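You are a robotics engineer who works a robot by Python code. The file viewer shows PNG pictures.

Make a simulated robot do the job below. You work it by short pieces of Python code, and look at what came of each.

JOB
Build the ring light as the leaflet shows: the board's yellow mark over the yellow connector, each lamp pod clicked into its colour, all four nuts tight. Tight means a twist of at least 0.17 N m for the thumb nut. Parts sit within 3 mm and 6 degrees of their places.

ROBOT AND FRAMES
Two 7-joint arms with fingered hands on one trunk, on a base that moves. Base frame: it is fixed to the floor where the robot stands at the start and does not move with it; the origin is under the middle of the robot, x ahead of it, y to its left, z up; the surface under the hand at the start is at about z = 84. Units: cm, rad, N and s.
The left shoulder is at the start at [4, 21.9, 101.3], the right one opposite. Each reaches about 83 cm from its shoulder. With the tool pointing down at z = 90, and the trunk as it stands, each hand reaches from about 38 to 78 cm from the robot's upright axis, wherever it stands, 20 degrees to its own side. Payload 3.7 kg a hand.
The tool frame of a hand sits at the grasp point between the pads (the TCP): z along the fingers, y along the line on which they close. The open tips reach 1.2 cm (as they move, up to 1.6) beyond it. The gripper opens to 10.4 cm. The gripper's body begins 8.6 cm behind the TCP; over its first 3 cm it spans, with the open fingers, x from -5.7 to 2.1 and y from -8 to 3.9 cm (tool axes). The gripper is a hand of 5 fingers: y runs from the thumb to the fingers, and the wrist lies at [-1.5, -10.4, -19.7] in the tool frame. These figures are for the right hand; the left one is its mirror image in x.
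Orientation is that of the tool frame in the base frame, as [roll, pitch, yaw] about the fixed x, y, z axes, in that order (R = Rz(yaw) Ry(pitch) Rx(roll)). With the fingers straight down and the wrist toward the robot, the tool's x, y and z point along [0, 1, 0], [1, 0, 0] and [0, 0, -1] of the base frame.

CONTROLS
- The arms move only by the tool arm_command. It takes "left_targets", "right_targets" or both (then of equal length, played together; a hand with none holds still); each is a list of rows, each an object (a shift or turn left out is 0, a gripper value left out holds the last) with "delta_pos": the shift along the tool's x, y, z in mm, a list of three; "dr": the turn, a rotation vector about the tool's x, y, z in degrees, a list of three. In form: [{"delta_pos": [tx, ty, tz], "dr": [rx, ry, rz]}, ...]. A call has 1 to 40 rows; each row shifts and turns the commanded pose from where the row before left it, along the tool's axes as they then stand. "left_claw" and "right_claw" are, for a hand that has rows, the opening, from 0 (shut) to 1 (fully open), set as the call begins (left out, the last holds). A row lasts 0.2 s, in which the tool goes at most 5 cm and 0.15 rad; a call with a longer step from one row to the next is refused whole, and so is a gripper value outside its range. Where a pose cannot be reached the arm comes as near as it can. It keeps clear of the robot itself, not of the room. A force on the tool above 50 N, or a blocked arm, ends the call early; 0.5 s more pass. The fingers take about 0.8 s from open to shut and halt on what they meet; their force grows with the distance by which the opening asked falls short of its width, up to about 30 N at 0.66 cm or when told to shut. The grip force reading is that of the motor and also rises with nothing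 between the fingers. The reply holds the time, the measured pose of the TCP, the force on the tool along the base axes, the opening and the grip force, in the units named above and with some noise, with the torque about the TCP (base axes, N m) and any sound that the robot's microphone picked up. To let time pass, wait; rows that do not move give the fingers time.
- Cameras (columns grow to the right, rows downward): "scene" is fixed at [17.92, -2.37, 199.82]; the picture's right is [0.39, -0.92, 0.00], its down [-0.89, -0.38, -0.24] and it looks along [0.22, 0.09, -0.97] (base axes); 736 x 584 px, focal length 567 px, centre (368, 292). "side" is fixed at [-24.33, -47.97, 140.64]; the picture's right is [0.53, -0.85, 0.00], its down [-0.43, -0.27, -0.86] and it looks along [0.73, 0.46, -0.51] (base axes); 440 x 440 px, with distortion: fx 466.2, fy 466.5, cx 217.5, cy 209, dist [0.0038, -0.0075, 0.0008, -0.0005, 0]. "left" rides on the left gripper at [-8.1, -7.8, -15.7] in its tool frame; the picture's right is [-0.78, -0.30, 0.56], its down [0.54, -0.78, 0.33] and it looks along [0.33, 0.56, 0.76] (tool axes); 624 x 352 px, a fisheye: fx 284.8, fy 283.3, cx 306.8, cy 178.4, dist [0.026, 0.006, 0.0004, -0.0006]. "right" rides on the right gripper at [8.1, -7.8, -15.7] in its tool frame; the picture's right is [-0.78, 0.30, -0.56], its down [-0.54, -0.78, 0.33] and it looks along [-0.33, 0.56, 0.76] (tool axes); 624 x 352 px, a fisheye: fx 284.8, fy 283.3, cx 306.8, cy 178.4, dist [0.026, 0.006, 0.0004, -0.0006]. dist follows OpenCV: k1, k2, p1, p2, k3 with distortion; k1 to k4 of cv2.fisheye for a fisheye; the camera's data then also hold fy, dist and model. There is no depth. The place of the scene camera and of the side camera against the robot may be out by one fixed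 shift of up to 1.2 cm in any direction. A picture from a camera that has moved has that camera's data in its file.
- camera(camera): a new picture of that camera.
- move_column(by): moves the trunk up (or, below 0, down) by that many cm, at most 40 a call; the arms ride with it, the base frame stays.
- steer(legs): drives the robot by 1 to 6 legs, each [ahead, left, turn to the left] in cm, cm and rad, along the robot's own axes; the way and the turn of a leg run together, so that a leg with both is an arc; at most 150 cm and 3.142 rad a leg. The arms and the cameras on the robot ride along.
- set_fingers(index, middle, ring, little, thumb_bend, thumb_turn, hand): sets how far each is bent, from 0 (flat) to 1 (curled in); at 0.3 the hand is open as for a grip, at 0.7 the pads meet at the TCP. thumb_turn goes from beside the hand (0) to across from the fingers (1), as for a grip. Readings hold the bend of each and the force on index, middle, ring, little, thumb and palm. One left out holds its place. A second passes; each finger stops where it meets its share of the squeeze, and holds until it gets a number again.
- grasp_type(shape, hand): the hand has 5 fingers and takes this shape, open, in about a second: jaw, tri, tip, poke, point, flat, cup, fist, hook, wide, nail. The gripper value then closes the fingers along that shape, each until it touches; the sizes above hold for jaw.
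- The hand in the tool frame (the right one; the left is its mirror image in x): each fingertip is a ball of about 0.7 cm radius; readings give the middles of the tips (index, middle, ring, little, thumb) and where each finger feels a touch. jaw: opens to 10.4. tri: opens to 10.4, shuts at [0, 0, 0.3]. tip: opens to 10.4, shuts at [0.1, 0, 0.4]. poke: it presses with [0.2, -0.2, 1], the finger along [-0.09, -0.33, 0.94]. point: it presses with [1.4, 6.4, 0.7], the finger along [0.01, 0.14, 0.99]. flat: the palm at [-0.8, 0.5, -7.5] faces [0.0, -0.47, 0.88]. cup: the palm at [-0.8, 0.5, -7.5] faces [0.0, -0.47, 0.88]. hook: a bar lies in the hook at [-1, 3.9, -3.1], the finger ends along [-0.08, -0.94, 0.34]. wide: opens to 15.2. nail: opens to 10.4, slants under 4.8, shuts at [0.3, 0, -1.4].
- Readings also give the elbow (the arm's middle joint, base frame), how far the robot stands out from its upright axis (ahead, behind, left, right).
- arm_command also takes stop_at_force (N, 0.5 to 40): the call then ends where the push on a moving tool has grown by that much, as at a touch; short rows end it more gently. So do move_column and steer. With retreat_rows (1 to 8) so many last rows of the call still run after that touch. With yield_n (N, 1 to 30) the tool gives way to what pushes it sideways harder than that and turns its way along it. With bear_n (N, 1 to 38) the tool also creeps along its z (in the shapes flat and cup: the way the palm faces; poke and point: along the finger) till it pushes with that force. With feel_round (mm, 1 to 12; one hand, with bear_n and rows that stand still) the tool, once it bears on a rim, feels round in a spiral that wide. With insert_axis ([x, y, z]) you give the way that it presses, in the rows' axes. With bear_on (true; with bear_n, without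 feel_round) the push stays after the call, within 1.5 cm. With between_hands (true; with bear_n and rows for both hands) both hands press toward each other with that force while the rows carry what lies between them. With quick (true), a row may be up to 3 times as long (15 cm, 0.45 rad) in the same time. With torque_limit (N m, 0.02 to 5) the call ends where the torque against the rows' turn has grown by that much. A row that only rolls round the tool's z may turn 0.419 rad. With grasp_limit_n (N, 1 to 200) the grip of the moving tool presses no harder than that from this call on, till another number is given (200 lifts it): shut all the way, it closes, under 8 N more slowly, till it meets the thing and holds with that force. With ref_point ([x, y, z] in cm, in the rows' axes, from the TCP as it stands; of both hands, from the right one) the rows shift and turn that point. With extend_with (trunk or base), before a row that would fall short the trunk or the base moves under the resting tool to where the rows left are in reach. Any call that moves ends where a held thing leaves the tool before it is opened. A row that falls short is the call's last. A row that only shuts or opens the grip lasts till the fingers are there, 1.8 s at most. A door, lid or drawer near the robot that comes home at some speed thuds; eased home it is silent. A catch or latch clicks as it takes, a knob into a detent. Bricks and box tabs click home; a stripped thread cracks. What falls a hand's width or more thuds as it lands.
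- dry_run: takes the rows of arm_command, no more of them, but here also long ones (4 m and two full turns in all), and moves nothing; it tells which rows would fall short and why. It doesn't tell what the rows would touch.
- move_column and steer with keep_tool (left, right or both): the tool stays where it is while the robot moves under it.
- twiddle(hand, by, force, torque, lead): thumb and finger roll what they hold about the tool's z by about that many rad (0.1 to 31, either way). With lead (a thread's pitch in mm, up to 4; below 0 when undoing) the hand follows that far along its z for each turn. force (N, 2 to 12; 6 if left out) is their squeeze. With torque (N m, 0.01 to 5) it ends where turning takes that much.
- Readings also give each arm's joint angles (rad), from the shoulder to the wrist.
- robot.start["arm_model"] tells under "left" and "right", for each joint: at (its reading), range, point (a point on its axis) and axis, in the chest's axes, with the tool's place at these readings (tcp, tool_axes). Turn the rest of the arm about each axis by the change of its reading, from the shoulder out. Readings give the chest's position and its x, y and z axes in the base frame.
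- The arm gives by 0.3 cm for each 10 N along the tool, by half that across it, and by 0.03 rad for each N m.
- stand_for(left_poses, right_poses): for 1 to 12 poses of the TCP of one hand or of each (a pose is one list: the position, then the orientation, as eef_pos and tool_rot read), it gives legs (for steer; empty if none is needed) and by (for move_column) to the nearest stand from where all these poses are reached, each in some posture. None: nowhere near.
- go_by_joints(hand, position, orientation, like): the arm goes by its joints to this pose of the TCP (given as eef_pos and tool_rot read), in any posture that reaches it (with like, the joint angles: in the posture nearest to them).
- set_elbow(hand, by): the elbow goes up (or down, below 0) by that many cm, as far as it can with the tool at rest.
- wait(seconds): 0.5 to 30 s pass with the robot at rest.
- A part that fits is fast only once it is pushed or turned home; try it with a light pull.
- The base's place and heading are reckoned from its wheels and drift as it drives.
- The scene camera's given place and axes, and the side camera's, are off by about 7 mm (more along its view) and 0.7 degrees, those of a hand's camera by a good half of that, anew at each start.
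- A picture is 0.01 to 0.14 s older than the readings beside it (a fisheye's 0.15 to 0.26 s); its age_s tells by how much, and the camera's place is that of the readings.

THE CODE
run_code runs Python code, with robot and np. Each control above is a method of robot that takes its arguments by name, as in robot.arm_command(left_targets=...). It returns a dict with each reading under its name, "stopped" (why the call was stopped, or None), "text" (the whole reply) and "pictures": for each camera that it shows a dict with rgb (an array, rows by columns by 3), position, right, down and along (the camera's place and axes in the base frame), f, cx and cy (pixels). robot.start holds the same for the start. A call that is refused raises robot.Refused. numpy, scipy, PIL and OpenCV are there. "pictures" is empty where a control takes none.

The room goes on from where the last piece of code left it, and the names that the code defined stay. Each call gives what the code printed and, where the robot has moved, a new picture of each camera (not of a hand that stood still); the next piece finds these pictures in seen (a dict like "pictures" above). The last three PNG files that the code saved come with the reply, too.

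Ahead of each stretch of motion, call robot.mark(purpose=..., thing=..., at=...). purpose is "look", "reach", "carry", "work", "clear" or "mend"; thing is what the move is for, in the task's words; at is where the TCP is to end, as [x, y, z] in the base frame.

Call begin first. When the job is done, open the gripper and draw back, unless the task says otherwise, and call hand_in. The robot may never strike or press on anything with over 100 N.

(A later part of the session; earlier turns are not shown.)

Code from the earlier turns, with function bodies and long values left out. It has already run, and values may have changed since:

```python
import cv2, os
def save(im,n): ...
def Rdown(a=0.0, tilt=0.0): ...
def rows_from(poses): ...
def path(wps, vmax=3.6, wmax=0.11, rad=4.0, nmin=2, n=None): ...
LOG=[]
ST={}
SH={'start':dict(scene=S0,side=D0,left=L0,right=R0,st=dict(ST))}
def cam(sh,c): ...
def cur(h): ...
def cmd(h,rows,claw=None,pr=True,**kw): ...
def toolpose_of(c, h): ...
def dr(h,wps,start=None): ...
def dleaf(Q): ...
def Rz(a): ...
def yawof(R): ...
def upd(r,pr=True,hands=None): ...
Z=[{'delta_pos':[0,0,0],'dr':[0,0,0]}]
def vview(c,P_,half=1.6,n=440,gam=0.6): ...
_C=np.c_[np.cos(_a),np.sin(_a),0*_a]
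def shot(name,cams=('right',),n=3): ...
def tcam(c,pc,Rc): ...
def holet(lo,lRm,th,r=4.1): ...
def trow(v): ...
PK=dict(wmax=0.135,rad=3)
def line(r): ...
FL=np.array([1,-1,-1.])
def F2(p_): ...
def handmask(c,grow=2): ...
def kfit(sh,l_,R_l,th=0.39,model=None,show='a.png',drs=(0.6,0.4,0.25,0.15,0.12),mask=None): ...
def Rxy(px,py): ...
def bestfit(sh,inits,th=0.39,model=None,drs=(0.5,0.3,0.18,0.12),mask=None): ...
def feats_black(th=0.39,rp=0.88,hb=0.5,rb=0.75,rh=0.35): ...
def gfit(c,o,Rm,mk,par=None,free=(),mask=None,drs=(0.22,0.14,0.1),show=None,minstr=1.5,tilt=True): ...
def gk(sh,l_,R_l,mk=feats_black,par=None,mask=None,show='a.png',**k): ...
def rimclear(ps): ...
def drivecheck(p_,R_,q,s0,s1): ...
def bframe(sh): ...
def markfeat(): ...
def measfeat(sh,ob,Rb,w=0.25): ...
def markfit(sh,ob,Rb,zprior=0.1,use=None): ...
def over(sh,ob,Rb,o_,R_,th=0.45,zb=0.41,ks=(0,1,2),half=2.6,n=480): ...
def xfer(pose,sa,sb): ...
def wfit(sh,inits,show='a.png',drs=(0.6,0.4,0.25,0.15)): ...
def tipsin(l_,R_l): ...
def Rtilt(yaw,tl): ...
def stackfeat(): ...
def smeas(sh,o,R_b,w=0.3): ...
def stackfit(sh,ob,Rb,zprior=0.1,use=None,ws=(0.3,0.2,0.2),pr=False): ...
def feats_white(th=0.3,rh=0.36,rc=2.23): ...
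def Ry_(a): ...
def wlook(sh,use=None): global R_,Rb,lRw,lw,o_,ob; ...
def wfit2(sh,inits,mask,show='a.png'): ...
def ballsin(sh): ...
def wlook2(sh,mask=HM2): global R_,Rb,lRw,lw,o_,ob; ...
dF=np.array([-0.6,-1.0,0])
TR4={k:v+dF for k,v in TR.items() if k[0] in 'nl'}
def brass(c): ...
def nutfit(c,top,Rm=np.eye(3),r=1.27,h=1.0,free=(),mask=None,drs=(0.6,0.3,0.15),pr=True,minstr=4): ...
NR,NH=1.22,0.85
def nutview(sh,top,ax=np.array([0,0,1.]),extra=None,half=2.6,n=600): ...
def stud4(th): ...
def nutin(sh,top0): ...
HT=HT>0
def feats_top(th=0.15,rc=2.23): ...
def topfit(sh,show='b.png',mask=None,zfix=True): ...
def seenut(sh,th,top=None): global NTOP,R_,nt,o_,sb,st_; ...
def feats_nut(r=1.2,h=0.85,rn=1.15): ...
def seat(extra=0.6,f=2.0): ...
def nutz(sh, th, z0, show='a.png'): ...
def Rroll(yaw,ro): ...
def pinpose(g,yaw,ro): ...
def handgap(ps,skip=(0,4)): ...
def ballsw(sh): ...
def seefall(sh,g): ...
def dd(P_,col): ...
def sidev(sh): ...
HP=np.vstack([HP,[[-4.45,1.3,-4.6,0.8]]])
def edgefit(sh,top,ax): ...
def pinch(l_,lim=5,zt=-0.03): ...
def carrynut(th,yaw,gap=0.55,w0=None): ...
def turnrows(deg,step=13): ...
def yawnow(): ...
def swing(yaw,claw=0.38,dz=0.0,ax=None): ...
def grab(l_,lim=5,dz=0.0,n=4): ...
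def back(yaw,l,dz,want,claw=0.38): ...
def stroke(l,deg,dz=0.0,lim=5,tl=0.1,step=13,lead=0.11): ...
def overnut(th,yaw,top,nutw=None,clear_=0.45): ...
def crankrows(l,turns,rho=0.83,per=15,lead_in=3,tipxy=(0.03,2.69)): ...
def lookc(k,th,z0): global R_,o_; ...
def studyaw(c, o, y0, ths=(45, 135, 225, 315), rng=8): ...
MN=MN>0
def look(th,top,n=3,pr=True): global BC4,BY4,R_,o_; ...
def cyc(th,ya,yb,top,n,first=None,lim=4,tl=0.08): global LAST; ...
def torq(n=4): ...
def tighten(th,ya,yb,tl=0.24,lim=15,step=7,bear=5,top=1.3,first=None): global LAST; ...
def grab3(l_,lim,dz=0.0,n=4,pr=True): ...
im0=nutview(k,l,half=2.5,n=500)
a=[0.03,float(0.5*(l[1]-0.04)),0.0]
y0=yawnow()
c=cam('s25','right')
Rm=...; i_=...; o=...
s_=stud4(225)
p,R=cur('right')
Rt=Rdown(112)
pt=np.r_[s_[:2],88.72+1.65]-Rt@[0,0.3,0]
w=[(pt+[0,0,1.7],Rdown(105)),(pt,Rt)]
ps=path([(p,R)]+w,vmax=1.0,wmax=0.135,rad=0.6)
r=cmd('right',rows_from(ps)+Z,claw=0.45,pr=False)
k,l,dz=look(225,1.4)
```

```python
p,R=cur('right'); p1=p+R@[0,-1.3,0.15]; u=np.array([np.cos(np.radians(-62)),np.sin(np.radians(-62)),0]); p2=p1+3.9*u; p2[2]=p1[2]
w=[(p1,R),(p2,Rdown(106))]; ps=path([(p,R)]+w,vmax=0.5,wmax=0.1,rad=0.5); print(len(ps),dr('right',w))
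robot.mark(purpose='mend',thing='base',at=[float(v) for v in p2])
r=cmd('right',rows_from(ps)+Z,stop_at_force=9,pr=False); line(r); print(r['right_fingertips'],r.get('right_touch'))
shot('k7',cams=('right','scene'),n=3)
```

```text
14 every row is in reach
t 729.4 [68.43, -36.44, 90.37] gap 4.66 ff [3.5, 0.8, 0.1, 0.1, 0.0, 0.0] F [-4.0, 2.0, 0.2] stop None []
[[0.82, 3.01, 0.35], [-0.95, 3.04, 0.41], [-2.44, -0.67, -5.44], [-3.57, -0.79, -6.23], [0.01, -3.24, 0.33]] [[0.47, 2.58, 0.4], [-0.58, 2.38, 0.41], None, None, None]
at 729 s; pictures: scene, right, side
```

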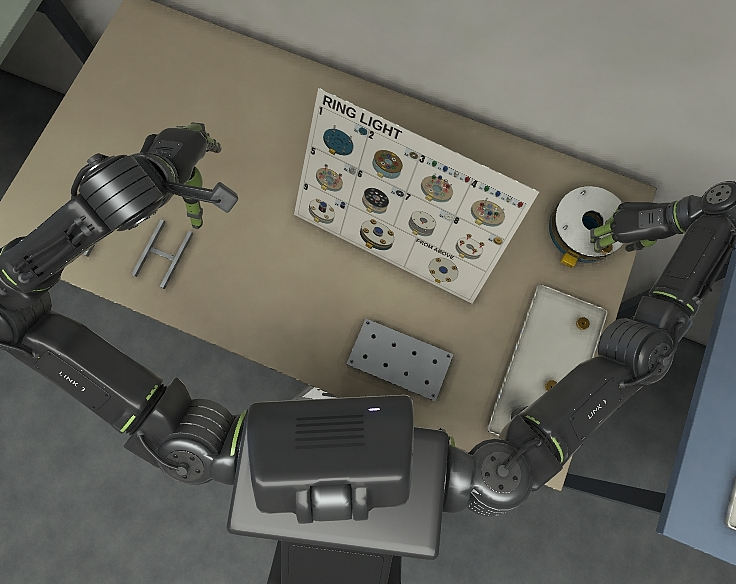

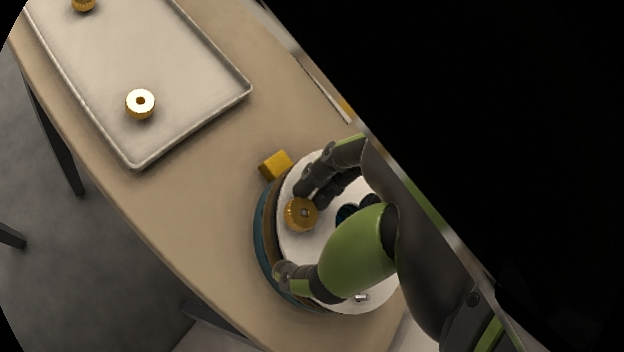

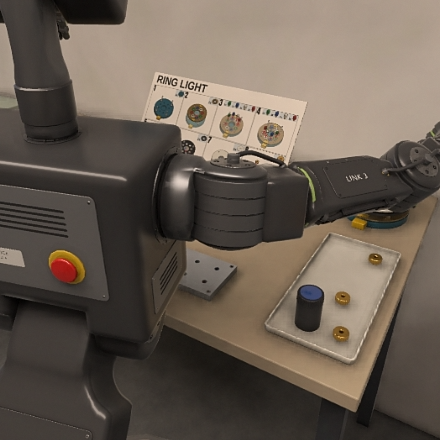

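```python
p,R=cur('right'); nw=p+R@[0,1.6,0]; Rt=Rdown(25); pt=np.r_[nw[:2],88.72+3.5]
w=[(p+R@[0,0.7,-1.6],Rdown(98)),(pt,Rt)]; ps=path([(p,R)]+w,vmax=1.0,wmax=0.135,rad=0.6); print(len(ps),dr('right',w))
robot.mark(purpose='mend',thing='thumb nut',at=[float(v) for v in pt])
r=cmd('right',rows_from(ps),pr=False); line(r)
r=upd(robot.grasp_type(shape='tip',hand='right'),False); line(r)
c=shot('k8',n=3)
o,Rm,i_=gfit(c,np.array([72.9,-31.0,88.72]),Rz(-6),feats_top,{},mask=HT,drs=(1.0,0.6,0.3,0.2),minstr=3,tilt=False,show='b.png'); print(o,yawof(Rm),i_)
save(np.vstack([studyaw(c,o,y_,ths=(45,135,225)) for y_ in (-4,-6,-8)]),'a.png')
```

```text
15 every row is in reach
t 732.6 [68.07, -34.84, 92.27] gap 4.72 ff [0.0, 0.1, 0.1, 0.1, 0.1, 0.1] F [-0.5, 0.0, 0.2] stop None []
t 733.5 [68.06, -34.84, 92.25] gap 10.41 ff [0.0, 0.0, 0.1, 0.0, 0.0, 0.0] F [-0.4, 0.0, 0.0] stop None []
[ 73.034 -31.273  88.766] -7.595720420028877 {'med': 0.021, 'inl': 123, 'n': 161, 'par': {}}
at 734 s; pictures: scene, right, side, b.png, a.png
```

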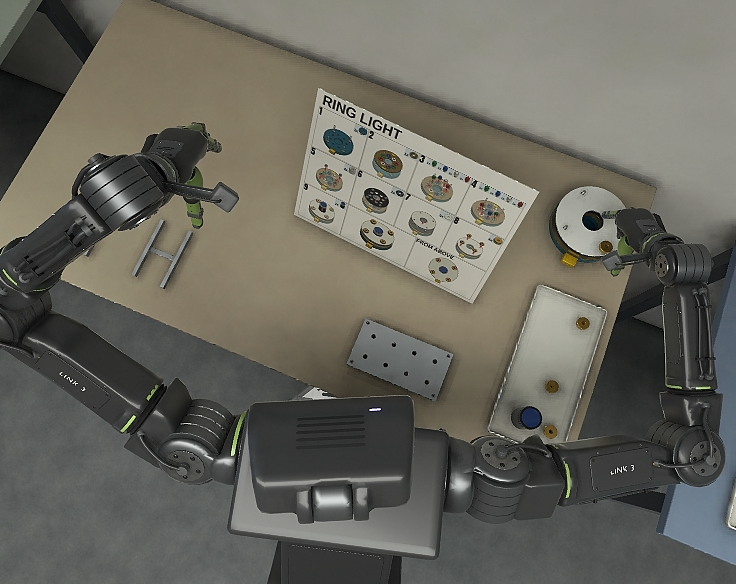

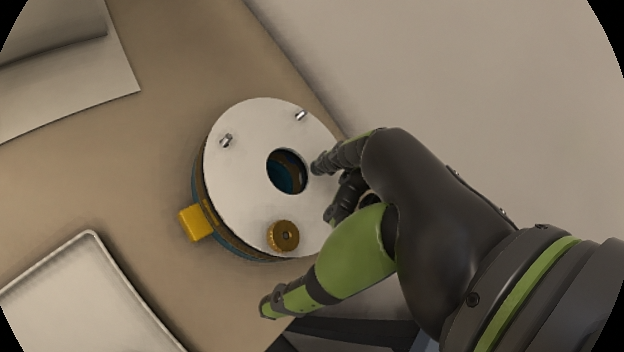

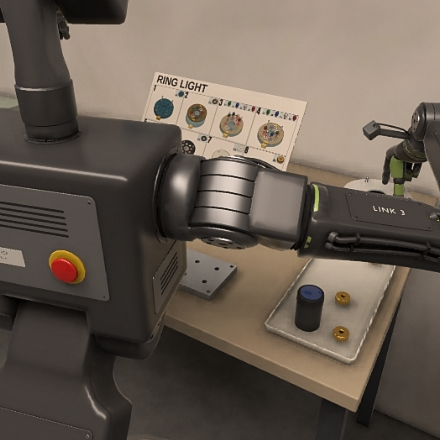

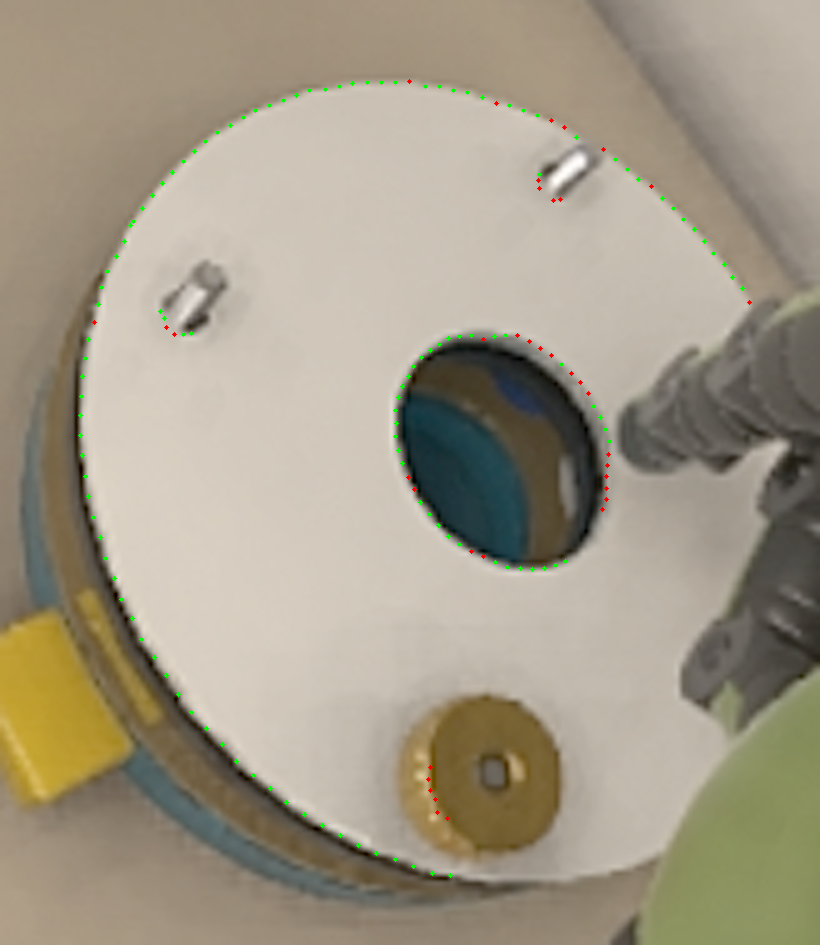

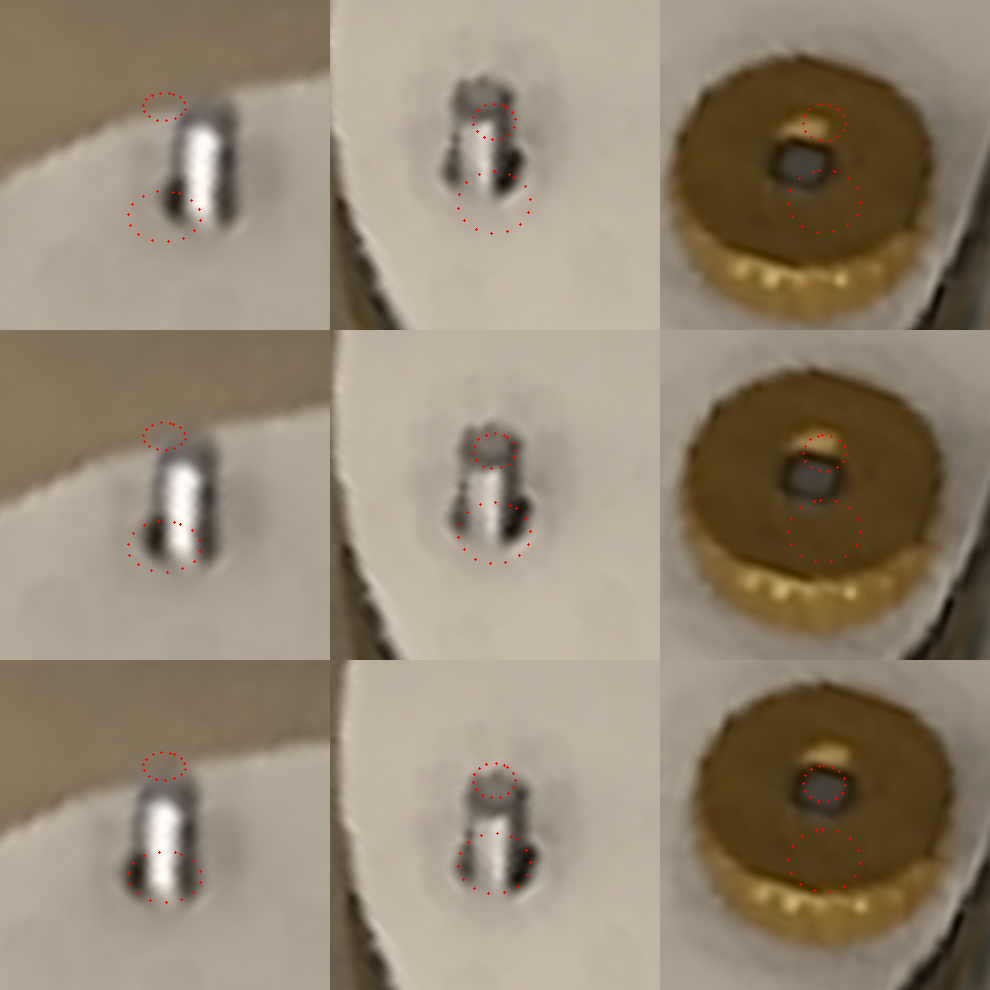

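```python
BC4=np.array([73.08,-31.3,86.22]); BY4=-7.9
o_,R_=topfit('k8',show=None); pc,Rc=toolpose_of(SH['k8']['right'],'right'); g=holet(o_,R_,225,6.2); d=Rc.T@(g-pc); print(d)
p,R=cur('right'); pt=p+R@(d-[0,0,1.6]); ps=path([(p,R),(pt,R)],vmax=0.7,wmax=0.1)
robot.mark(purpose='reach',thing='thumb nut',at=[float(v) for v in pt])
r=cmd('right',Z+rows_from(ps)+Z,claw=0.38,pr=False); line(r)
k,l,dz=look(225,1.38)
p,R=cur('right'); robot.mark(purpose='work',thing='thumb nut',at=[float(v) for v in p])
r=cmd('right',[trow([l[0]+0.03,l[1],dz-1.42])]+Z*7,claw=0.0,grasp_limit_n=200,pr=False); line(r); print(r['right_fingertips'],r.get('right_touch'),r['right_grip_force'],r['right_ft_torque'])
k,l,dz=look(225,1.38); save(nutview(k,l,half=2.5,n=500),'a.png')
```

```text
top [ 73.03  -31.275  88.773] yaw -7.60 [0. 0. 1.] 0.02 127 158
[-0.056 -0.092  3.373]
t 736.3 [68.08, -35.06, 90.46] gap 3.81 ff [0.1, 0.1, 0.0, 0.0, 0.0, 0.0] F [-0.5, -0.6, 0.1] stop None []
s27 yaw 25 l [ 0.123 -0.095  0.172] disc z 1.55 disc [ 72.984 -31.168  88.777] fit yaw -7.2 nut yaw -8.3 r 6.25 34
t 738.4 [67.82, -35.03, 90.36] gap 1.51 ff [28.6, 0.0, 0.1, 0.0, 28.9, 0.0] F [-0.08, 0.0, 0.11] stop None []
[[0.0, 1.55, 0.35], [-0.95, -0.31, -5.77], [-2.51, -0.57, -6.38], [-3.63, -0.69, -6.89], [0.06, -1.48, 0.33]] [[-0.11, 1.34, 0.42], None, None, None, [-0.04, -1.09, 0.29]] 30.1 [0.0, -0.03, 0.0]
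s28 yaw 25 l [ 0.032 -0.034  0.011] disc z 1.39 disc [ 72.971 -31.054  88.889] fit yaw -7.5 nut yaw -8.7 r 6.23 35
at 738 s; pictures: scene, right, side, a.png
```

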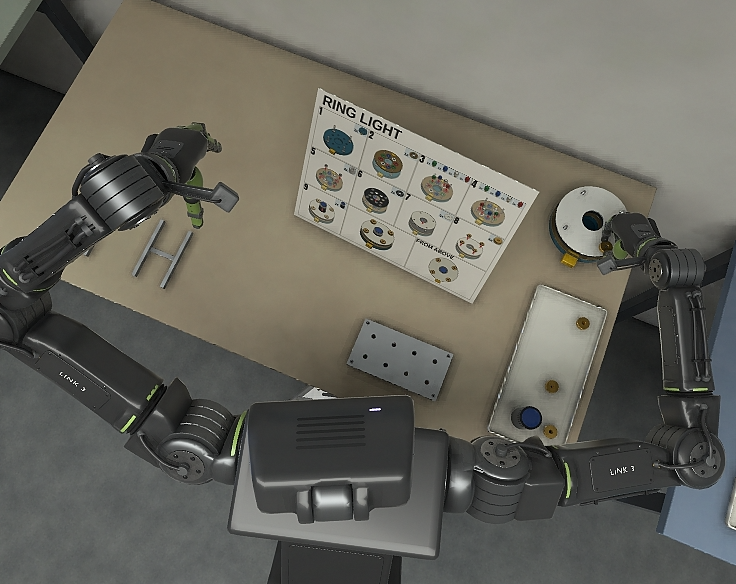

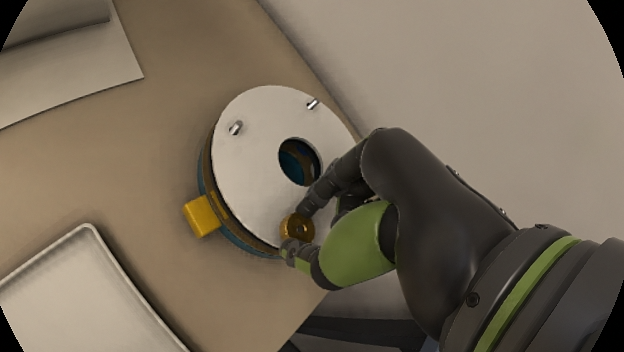

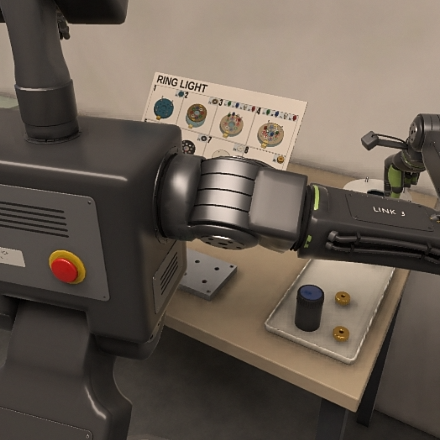

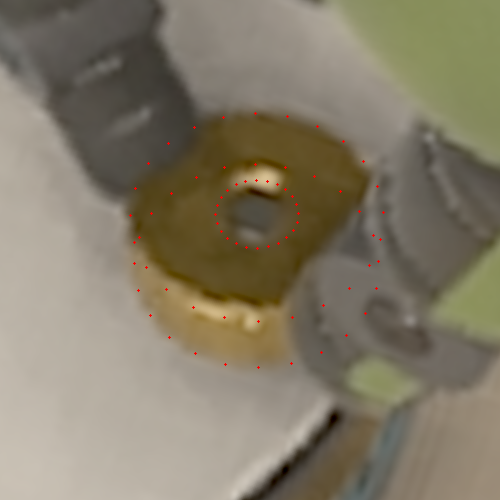

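```python
def twist(deg,tl=0.2,step=3,a=(0.02,0.0,0),th=225):
    y0=yawnow(); r=cmd('right',turnrows(deg,step=step)+Z,torque_limit=tl,ref_point=list(a),pr=False); line(r); print('  torque',r['right_ft_torque'],'turned %.1f'%(y0-yawnow()),r.get('right_touch'),r['right_fingertips'][0],r['right_fingertips'][4])
    return r
r=twist(12); T=torq(3); k,l,dz=look(225,1.38); LAST=(l,dz); save(nutview(k,l,half=2.5,n=500),'a.png')
```

```text
t 739.8 [68.02, -34.94, 90.33] gap 1.48 ff [28.0, 0.0, 0.0, 0.0, 29.3, 0.0] F [-1.7, 1.4, 0.3] stop None []
  torque [-0.02, -0.03, 0.08] turned 12.0 [[0.02, 1.31, 0.44], None, None, None, [-0.25, -1.1, 0.25]] [0.1, 1.64, 0.45] [-0.31, -1.5, 0.14]
torque [ 0.017 -0.017  0.127] each z [0.09, 0.15, 0.14] F [-0.97, 0.44, 0.23] [28.6, 0.0, 0.0, 0.0, 29.2, 0.0] [[0.09, 1.31, 0.44], None, None, None, [-0.1, -1.13, 0.36]] t 741.3
s29 yaw 13 l [-0.039 -0.027  0.041] disc z 1.42 disc [ 72.894 -31.241  88.87 ] fit yaw -7.8 nut yaw -8.7 r 6.26 33
at 741 s; pictures: scene, right, side, a.png
```

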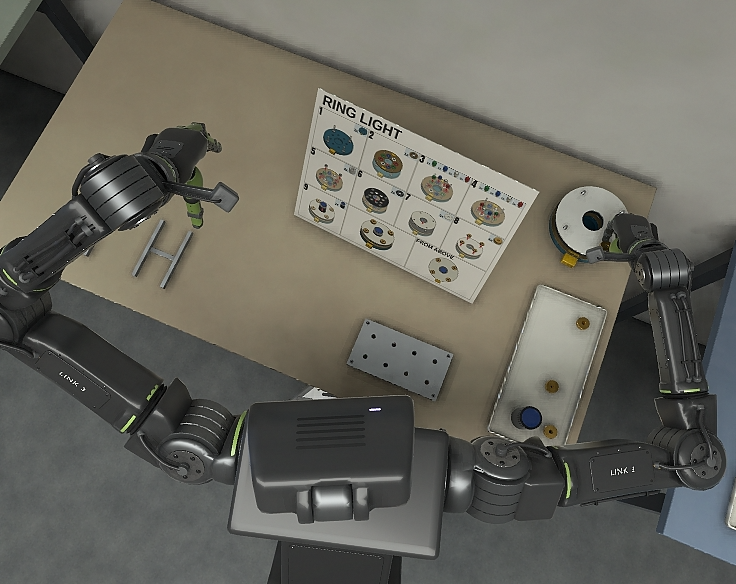

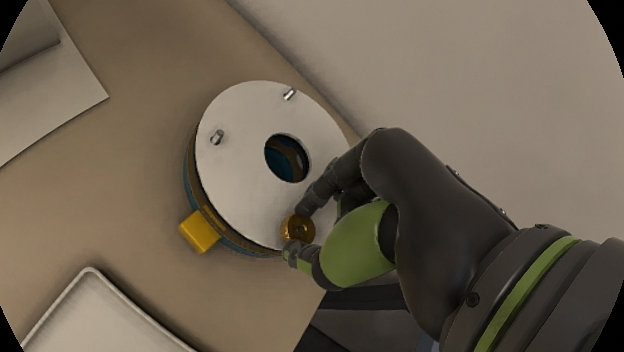

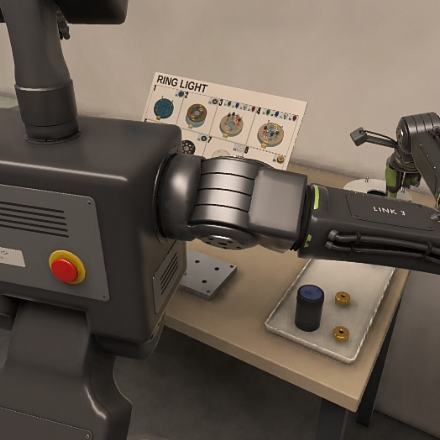

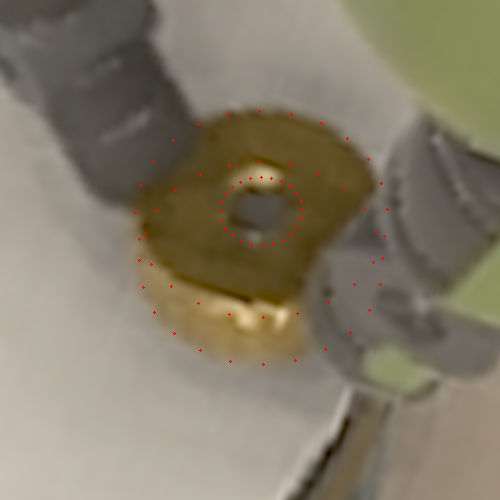

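```python
r=cmd('right',[dict(delta_pos=[0.35,0,0],dr=[0,0,2.0])]*3+Z,torque_limit=0.1,pr=False); line(r); print('  torque',r['right_ft_torque'],r.get('right_touch'),r['right_fingertips'][0],r['right_fingertips'][4],r['right_bend'])
T=torq(3); print(ST['right_fingertips'][0],ST['right_fingertips'][4]); k,l,dz=look(225,1.38); LAST=(l,dz); save(nutview(k,l,half=2.5,n=500),'a.png')
```

```text
t 742.6 [67.96, -34.97, 90.38] gap 1.48 ff [27.3, 0.1, 0.0, 0.0, 27.4, 0.0] F [0.5, -3.1, 0.2] stop stopped in row 4 (right hand): the torque grew by the amount asked; the commanded pose is now the measured one []
  torque [-0.01, -0.02, 0.13] [[0.03, 1.2, 0.51], None, None, None, [0.17, -1.13, 0.3]] [0.03, 1.63, 0.45] [0.18, -1.65, 0.25] [0.62, 1.0, 1.0, 1.0, 0.63, 1.0]
torque [-0.007 -0.027  0.133] each z [0.14, 0.12, 0.14] F [-0.06, -2.32, 0.43] [27.5, 0.1, 0.0, 0.0, 27.6, 0.0] [[0.01, 1.32, 0.35], None, None, None, [0.22, -1.1, 0.29]] t 744.2
[0.03, 1.63, 0.45] [0.18, -1.65, 0.25]
s30 yaw 8 l [ 0.033 -0.035  0.06 ] disc z 1.44 disc [ 73.068 -31.326  88.801] fit yaw -8.3 nut yaw -9.3 r 6.25 35
at 744 s; pictures: scene, right, side, a.png
```

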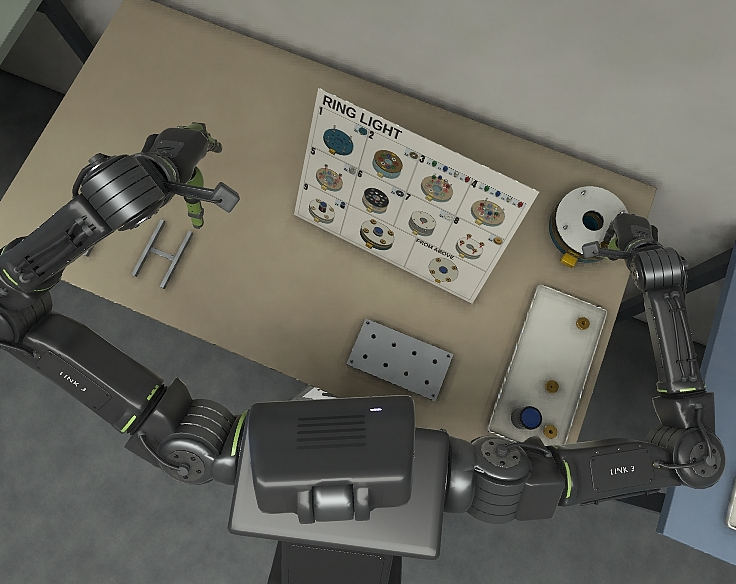

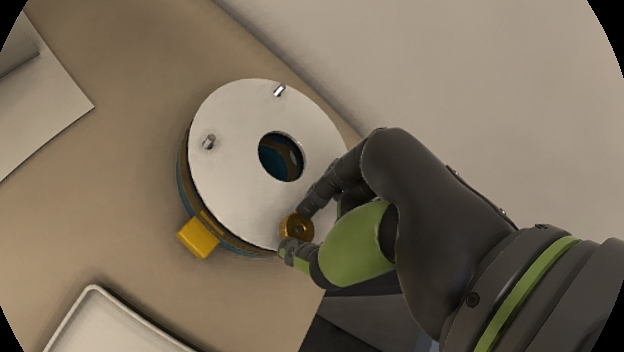

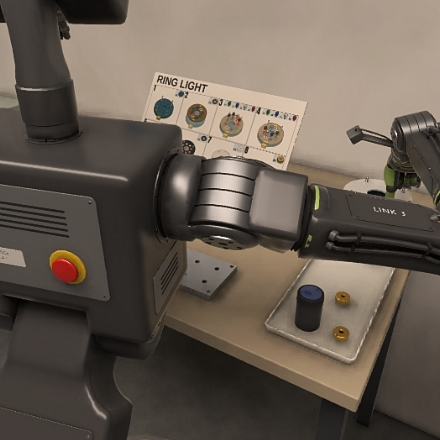

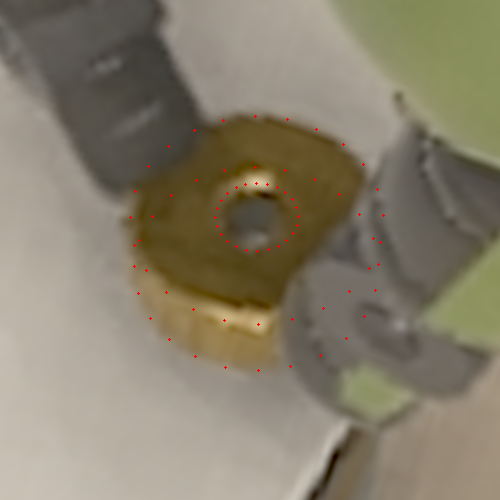

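```python
r=cmd('right',[dict(delta_pos=[-0.1,0,0],dr=[0,0,2.0])]*4+Z,torque_limit=0.16,pr=False); line(r); print('  torque',r['right_ft_torque'],r.get('right_touch'),r['right_fingertips'][0],r['right_fingertips'][4],r['right_bend'])
for i in range(4):
    r=upd(robot.wait(seconds=0.5),False); print(r['time'],r['right_ft_torque'][2],r['right_fingertips'][0],r['right_fingertips'][4],r['right_finger forces'],r.get('right_mean force'))
k,l,dz=look(225,1.38); LAST=(l,dz); save(nutview(k,l,half=2.5,n=500),'a.png')
```

```text
t 745.4 [67.91, -34.95, 90.28] gap 1.46 ff [29.2, 0.1, 0.0, 0.1, 28.9, 0.0] F [0.3, 0.1, 0.6] stop None []
  torque [-0.02, -0.03, 0.17] [[0.0, 1.34, 0.41], None, None, None, [-0.16, -1.14, 0.32]] [0.1, 1.51, 0.37] [-0.07, -1.58, 0.32] [0.62, 1.0, 1.0, 1.0, 0.63, 1.0]
745.9 0.2 [0.1, 1.51, 0.37] [-0.07, -1.58, 0.32] [30.0, 0.0, 0.0, 0.0, 29.5, 0.0] [0.25, -0.09, 0.09]
746.4 0.19 [0.04, 1.59, 0.37] [-0.07, -1.58, 0.32] [30.3, 0.0, 0.0, 0.0, 29.9, 0.0] [0.41, 0.41, -0.03]
747.0 0.18 [0.04, 1.59, 0.37] [-0.07, -1.58, 0.32] [30.2, 0.1, 0.0, 0.1, 29.9, 0.1] [1.02, 0.21, 0.21]
747.5 0.21 [0.04, 1.59, 0.37] [-0.02, -1.59, 0.26] [29.4, 0.0, 0.0, 0.0, 29.0, 0.1] [0.43, 0.6, 0.22]
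s31 yaw 0 l [-0.057 -0.001  0.072] disc z 1.45 disc [ 73.072 -31.179  88.758] fit yaw -8.2 nut yaw -9.4 r 6.25 33
at 747 s; pictures: scene, right, side, a.png
```

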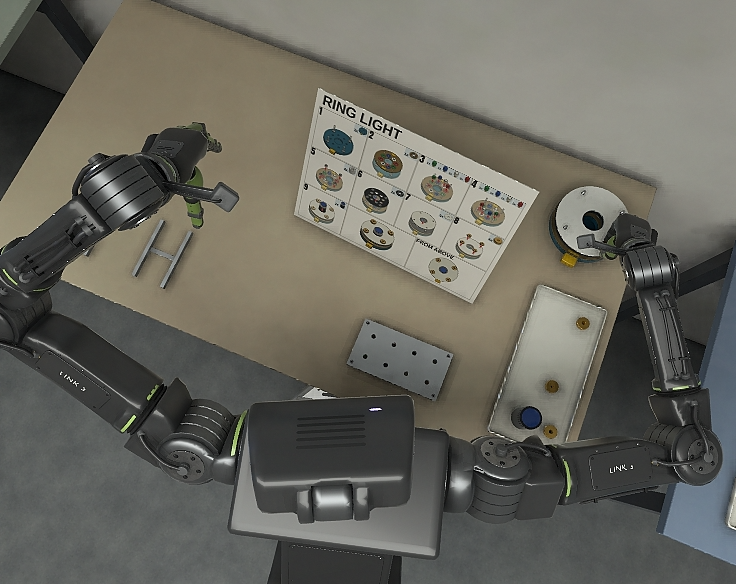

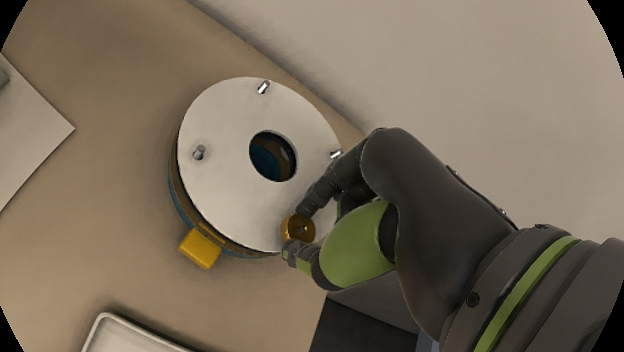

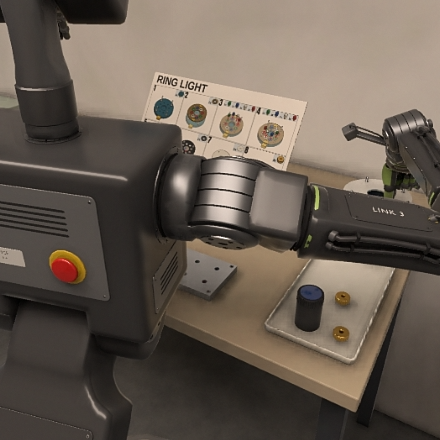

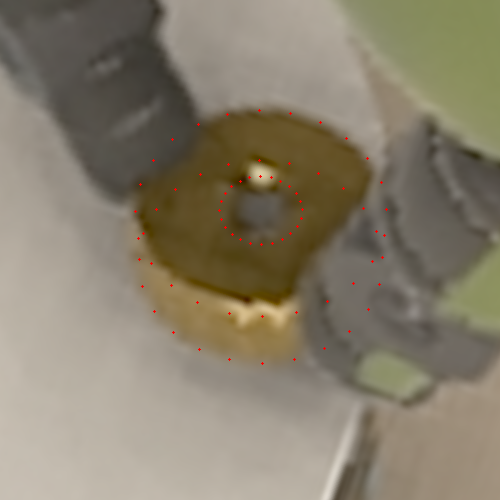

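```python
r=cmd('right',[dict(delta_pos=[0,0,0],dr=[0,0,1.25])]*4+Z,torque_limit=0.12,pr=False); line(r); print('  torque',r['right_ft_torque'],r.get('right_touch'),r['right_fingertips'][0],r['right_fingertips'][4])
for i in range(3):
    r=upd(robot.wait(seconds=0.5),False); print(r['time'],r['right_ft_torque'][2],r['right_fingertips'][0],r['right_fingertips'][4],r['right_finger forces'],r.get('right_mean force'),[x for x in r['text'].split('\n') if 'heard' in x or 'sound' in x])
k,l,dz=look(225,1.38); LAST=(l,dz); save(nutview(k,l,half=2.5,n=500),'a.png')
```

```text
t 748.6 [67.92, -34.99, 90.28] gap 1.47 ff [29.4, 0.0, 0.0, 0.0, 29.1, 0.0] F [0.7, -1.6, 0.2] stop None []
  torque [-0.02, -0.02, 0.25] [[0.0, 1.27, 0.37], None, None, None, [0.09, -1.07, 0.28]] [0.04, 1.59, 0.37] [-0.02, -1.59, 0.26]
749.1 0.23 [0.04, 1.59, 0.37] [-0.02, -1.59, 0.26] [29.3, 0.0, 0.1, 0.0, 29.3, 0.1] [-0.06, -1.55, -0.18] []
749.6 0.2 [0.04, 1.59, 0.37] [-0.02, -1.59, 0.26] [29.2, 0.0, 0.1, 0.1, 29.2, 0.0] [-0.04, -1.4, -0.1] []
750.1 0.23 [0.04, 1.59, 0.37] [-0.02, -1.59, 0.26] [29.2, 0.1, 0.1, 0.0, 29.2, 0.0] [0.16, -0.86, -0.02] []
s32 yaw -5 l [-0.021 -0.031  0.078] disc z 1.46 disc [ 72.975 -31.211  88.807] fit yaw -8.2 nut yaw -9.6 r 6.27 34
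at 750 s; pictures: scene, right, side, a.png
```

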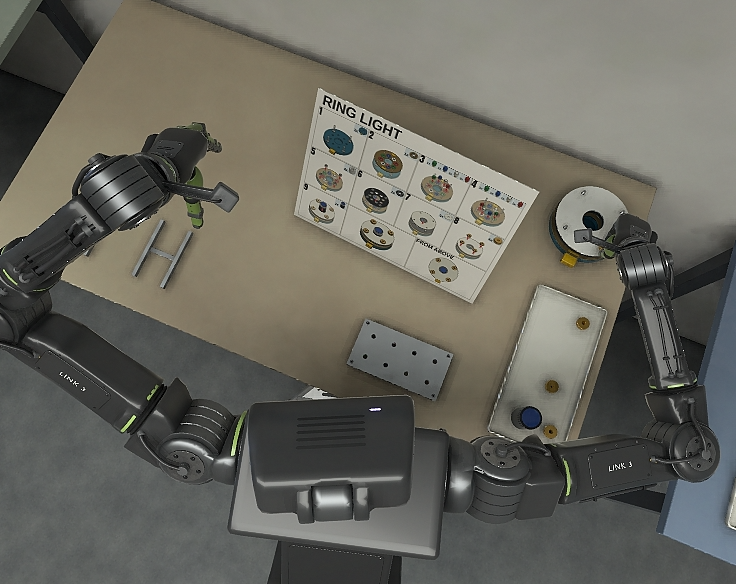

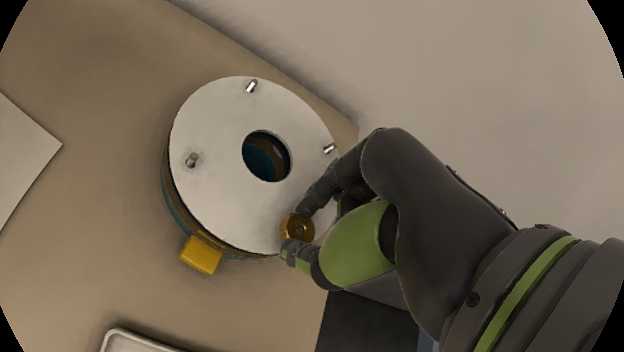

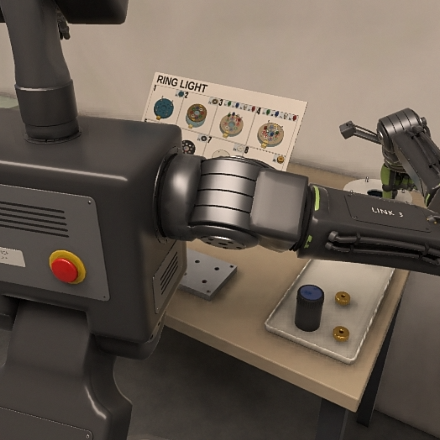

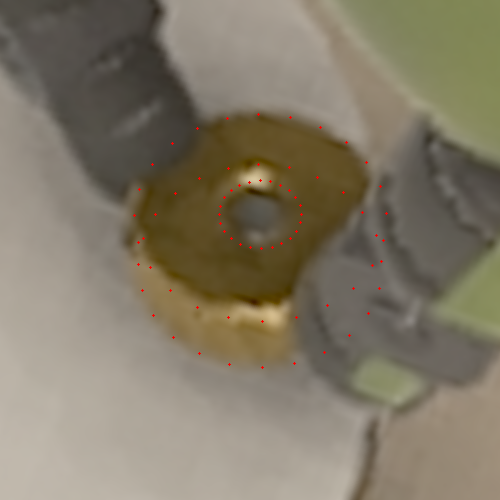

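```python
BC4=np.array([73.05,-31.27,86.22]); BY4=-8.7
def handgap(ps,skip=(0,4)):
    best={}; cn=BC4+Rz(BY4)@[-8.6,0,0]; cn[2]=84.8
    for p_,R_t in ps:
        Q=HP[:,:3]@R_t.T+p_; rr=HP[:,3]; keep=np.ones(len(HP),bool); keep[list(skip)]=False
        d={'table':np.where(Q[:,1]>-43.5-rr,Q[:,2]-84.05-rr,99)[keep]}
        dr_=np.linalg.norm(Q[:,:2]-BC4[:2],axis=1)-7.6; dz=Q[:,2]-88.8; d['stack']=np.hypot(np.maximum(dr_,0),np.maximum(dz,0))-rr
        d['studs']=np.min([np.hypot(np.maximum(np.linalg.norm(Q[:,:2]-stud4(t_)[:2],axis=1)-1.22,0),np.maximum(Q[:,2]-90.2,0)) for t_ in (45,135,225,315)],0)-rr
        d['conn']=np.linalg.norm(np.maximum(np.abs(Q-cn)-[1.2,1.5,0.85],0),axis=1)-rr
        d['tray']=np.linalg.norm(np.maximum(np.abs(Q-[41.3,-33.4,84.6])-[16,7.5,0.65],0),axis=1)-rr
        d['lens']=np.hypot(np.maximum(np.linalg.norm(Q[:,:2]-[30.4,-31.7],axis=1)-2.2,0),np.maximum(Q[:,2]-91.1,0))-rr
        d['leaf']=dleaf(Q-dF)-rr; d['wall']=90-Q[:,0]-rr
        for k,v in d.items(): best[k]=min(best.get(k,99),round(float(v.min()),1))
    return best
print(HP,TR4)
p,R=cur('right')
for th in (45,135,315):
    g=np.r_[stud4(th)[:2],90.4]; out=[]
    for y_ in range(-90,121,15):
        t=dr('right',[(p+[0,0,4],R),(g+[0,0,3],Rdown(25)),(g,Rdown((25+y_)/2)),(g,Rdown(y_))]); hg=handgap([(g,Rdown(y_))])
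        out.append('%d:%s/%.1f'%(y_,'ok' if t.startswith('every') else 'NO',hg['leaf']))
    print(th,g,' '.join(out))
```

```text
[[  0.     2.6    0.35   0.75]
 [  0.1    3.4   -1.2    0.85]
 [  0.3    4.3   -3.5    0.95]
 [  0.6    3.5   -8.     1.2 ]
 [  0.    -2.65   0.3    0.75]
 [  0.    -3.6   -1.3    1.  ]
 [  0.    -4.7   -3.5    1.5 ]
 [ -0.5   -4.5   -7.     2.  ]
 [ -0.9    0.3   -3.4    0.8 ]
 [ -1.     2.8   -4.2    0.95]
 [ -2.5    0.3   -4.     0.8 ]
 [ -2.7    2.8   -4.5    0.95]
 [ -3.8    0.    -5.     0.75]
 [ -4.3    2.4   -5.3    0.9 ]
 [ -4.9    2.5   -7.5    0.9 ]
 [ -4.7    2.9   -9.6    1.  ]
 [ -4.7   -3.   -10.6    1.  ]
 [ -4.7   -7.   -11.6    1.  ]
 [  1.1    2.9   -9.6    1.  ]
 [  1.1   -7.   -10.     1.  ]
 [ -1.5  -10.4  -19.7    6.5 ]
 [  8.1   -7.8  -16.5    3.  ]
 [ -4.45   1.3   -4.6    0.8 ]] {'nA': array([ 50.372, -30.86 ,  85.71 ]), 'nB': array([ 52.877, -36.661,  85.71 ]), 'nC': array([ 38.395, -34.908,  85.71 ]), 'nD': array([ 30.103, -37.462,  85.71 ]), 'lens': array([ 30.399, -31.683,  91.05 ])}
45 [ 78.047 -27.6    90.4  ] -90:ok/6.4 -75:ok/4.0 -60:ok/2.3 -45:ok/2.0 -30:ok/3.2 -15:ok/5.4 0:ok/5.6 15:ok/5.9 30:ok/7.6 45:ok/10.1 60:ok/13.0 75:ok/15.8 90:NO/18.2 105:NO/17.9 120:NO/17.8
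135 [ 69.38  -26.273  90.4  ] -90:ok/-2.4 -75:ok/-4.4 -60:ok/-3.4 -45:ok/-1.0 -30:ok/1.2 -15:ok/-0.6 0:ok/0.3 15:ok/2.9 30:ok/5.8 45:ok/8.7 60:ok/11.4 75:ok/11.8 90:ok/11.4 105:ok/11.3 120:ok/11.3
315 [ 76.72  -36.267  90.4  ] -90:ok/9.2 -75:ok/8.0 -60:ok/7.9 -45:ok/9.1 -30:ok/11.1 -15:ok/11.0 0:ok/11.5 15:ok/13.1 30:ok/15.5 45:ok/18.3 60:ok/21.2 75:NO/23.3 90:NO/23.0 105:NO/22.9 120:NO/22.9
at 750 s; pictures: scene, side
```

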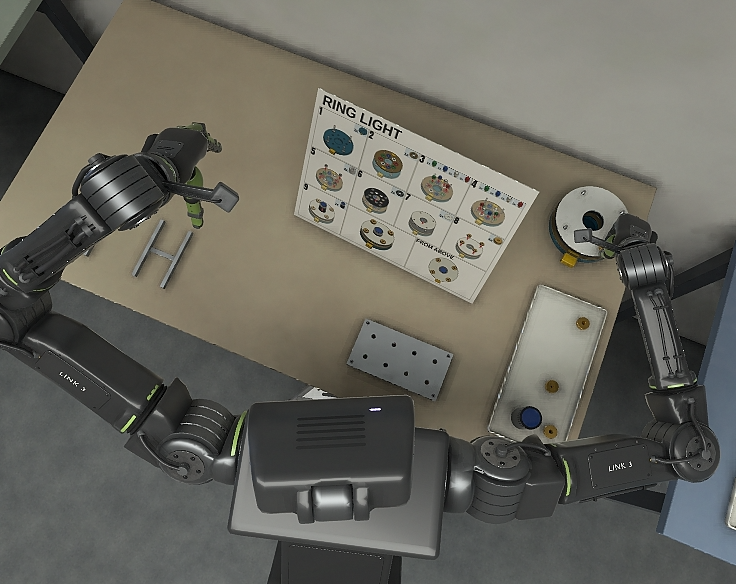

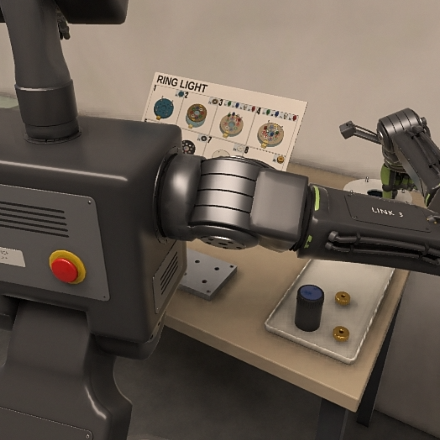

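```python
def gonut(name,yaw,w0,hover=1.5,claw=0.38,mk='reach'):
    p,R=cur('right'); Rt=Rdown(yaw); pt=np.array(TR4[name])+[0,0,hover]
    w=w0+[(pt+[0,0,2.5],Rt),(pt,Rt)]; ps=path([(p,R)]+w,**PK); hg=handgap(ps[3:]); t=dr('right',w); print(len(ps),hg,t)
    assert hg['leaf']>2.5 and hg['lens']>0.8 and t.startswith('every')
    return ps,pt
def seetray(name,k):
    shot(k,n=4); pc,Rc=toolpose_of(SH[k]['right'],'right'); c=cam(k,'right')
    t_,Rm,pp,e=nutfit(c,np.array(TR4[name]),r=NR,h=NH,mask=MN,drs=(0.8,0.5,0.3,0.15)); l=Rc.T@(t_-pc); print('in tool',l)
    q=tcam(c,pc,Rc); im,to,a=vview(q,l*FL,half=3.0,n=600)
    for z_,r_ in [(0,NR),(0,0.4),(NH,NR)]:
        for u in to((_C[::3]*r_+l+[0,0,z_])*FL): cv2.circle(im,(int(u[0]),int(u[1])),1,(255,0,0),-1)
    save(im,'a.png'); return l
p,R=cur('right')
ps,pt=gonut('nB',68,[(p+[0,0,3.2],Rdown(3)),(np.array([61,-36,92.8]),Rdown(40))])
robot.mark(purpose='clear',thing='thumb nut',at=[float(v) for v in p+[0,0,3]])
r=cmd('right',Z*2,claw=0.38,grasp_limit_n=5,pr=False); line(r)
robot.mark(purpose='reach',thing='thumb nut',at=[float(v) for v in pt])
r=cmd('right',rows_from(ps)+Z,pr=False); line(r)
l_=seetray('nB','b1')
```

```text
14 {'table': 3.5, 'stack': 3.2, 'studs': 1.8, 'conn': 6.4, 'tray': 0.9, 'lens': 15.1, 'leaf': 11.3, 'wall': 18.0} every row is in reach
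t 751.8 [67.89, -34.95, 90.29] gap 3.97 ff [0.1, 0.1, 0.0, 0.0, 0.0, 0.0] F [0.09, -0.25, -0.2] stop None []
t 755.0 [52.87, -36.43, 87.34] gap 3.97 ff [0.1, 0.1, 0.1, 0.0, 0.1, 0.1] F [0.6, -0.4, 0.1] stop None []
nut [ 52.636 -36.503  85.71 ] r 1.220 h 0.85 med 0.012 34
in tool [ 0.121 -0.242  1.543]
at 755 s; pictures: scene, right, side, a.png
```

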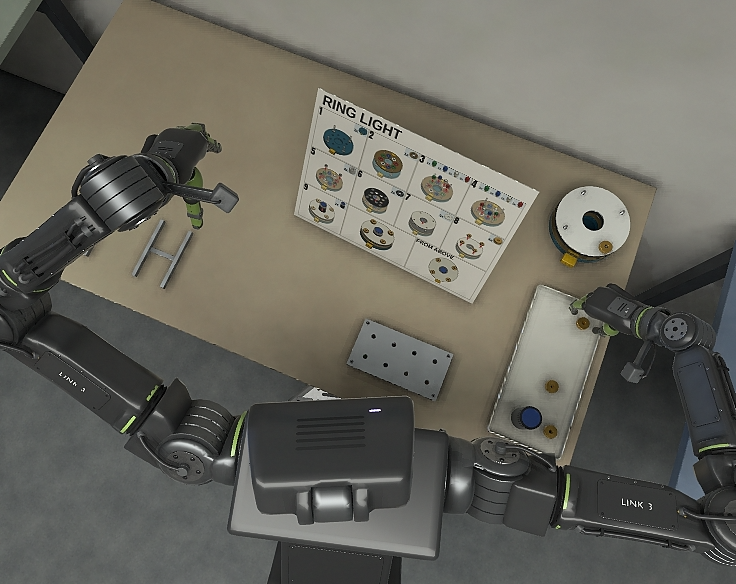

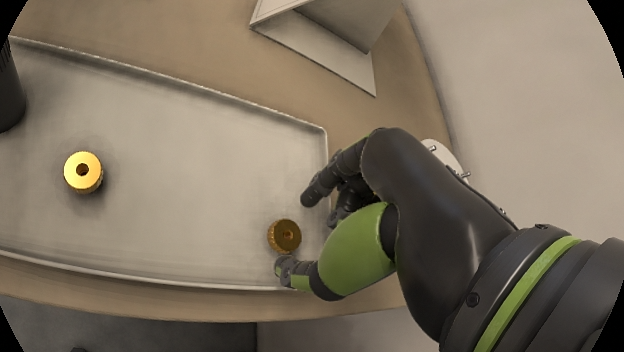

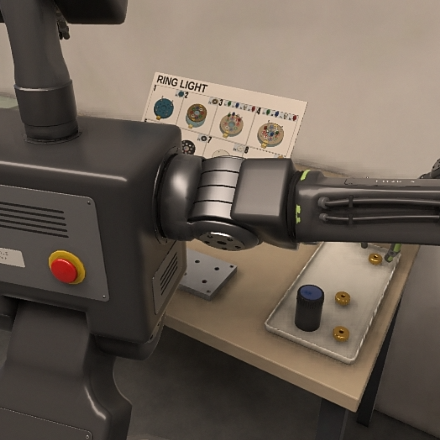

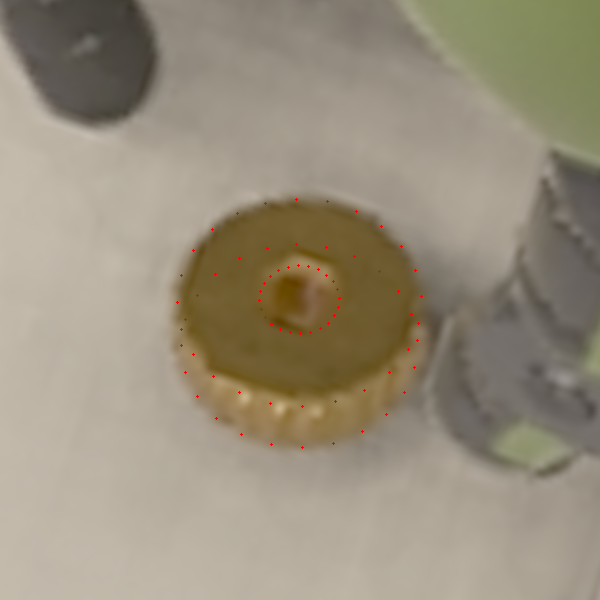

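```python
print(ST['right_elbow'])
p,R=cur('right'); robot.mark(purpose='reach',thing='thumb nut',at=[float(v) for v in p+R@l_])
pinch(l_)
shot('b2',n=3); NTOP=nutin('b2',np.array([0.02,0,-0.03])); print(NTOP); save(nutview('b2',NTOP),'c.png')
assert np.linalg.norm(NTOP[:2])<0.35
carrynut(45,70)
seenut('b3',45)
```

```text
[23.26, -54.16, 116.47]
t 757.9 [52.62, -36.6, 85.66] gap 1.99 ff [4.8, 0.0, 0.0, 0.0, 4.8, 0.0] F [0.05, 0.14, 0.27] stop None []
[[0.02, 1.51, 0.44], [-0.8, -0.23, -5.57], [-2.51, -0.59, -6.3], [-3.66, -0.75, -6.96], [-0.02, -2.01, 0.3]] [[0.03, 1.02, 0.37], None, None, None, [-0.11, -1.34, 0.25]]
[ 0.047 -0.158 -0.029]
13 {'table': 2.5, 'stack': 2.1, 'studs': 1.2, 'conn': 6.7, 'tray': -0.1, 'lens': 14.1, 'leaf': 13.8, 'wall': 5.4} every row is in reach
t 761.1 [78.17, -27.39, 92.05] gap 1.99 ff [5.3, 0.0, 0.0, 0.0, 5.4, 0.0] F [-0.01, -0.18, -0.32] stop None []
[[0.09, 1.04, 0.43], None, None, None, [-0.07, -1.4, 0.25]] [2.793, 0.0]
top [ 72.917 -31.317  88.768] yaw -8.14 [0. 0. 1.] 0.01 143 164
nut top [ 0.059 -0.127 -0.029] stud tip [ 0.243 -0.252  1.826] [ 0.003 -0.002 -1.   ] miss [ 0.185 -0.126  0.001] height 0.55
at 761 s; pictures: scene, right, side, c.png, b.png, a.png
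```

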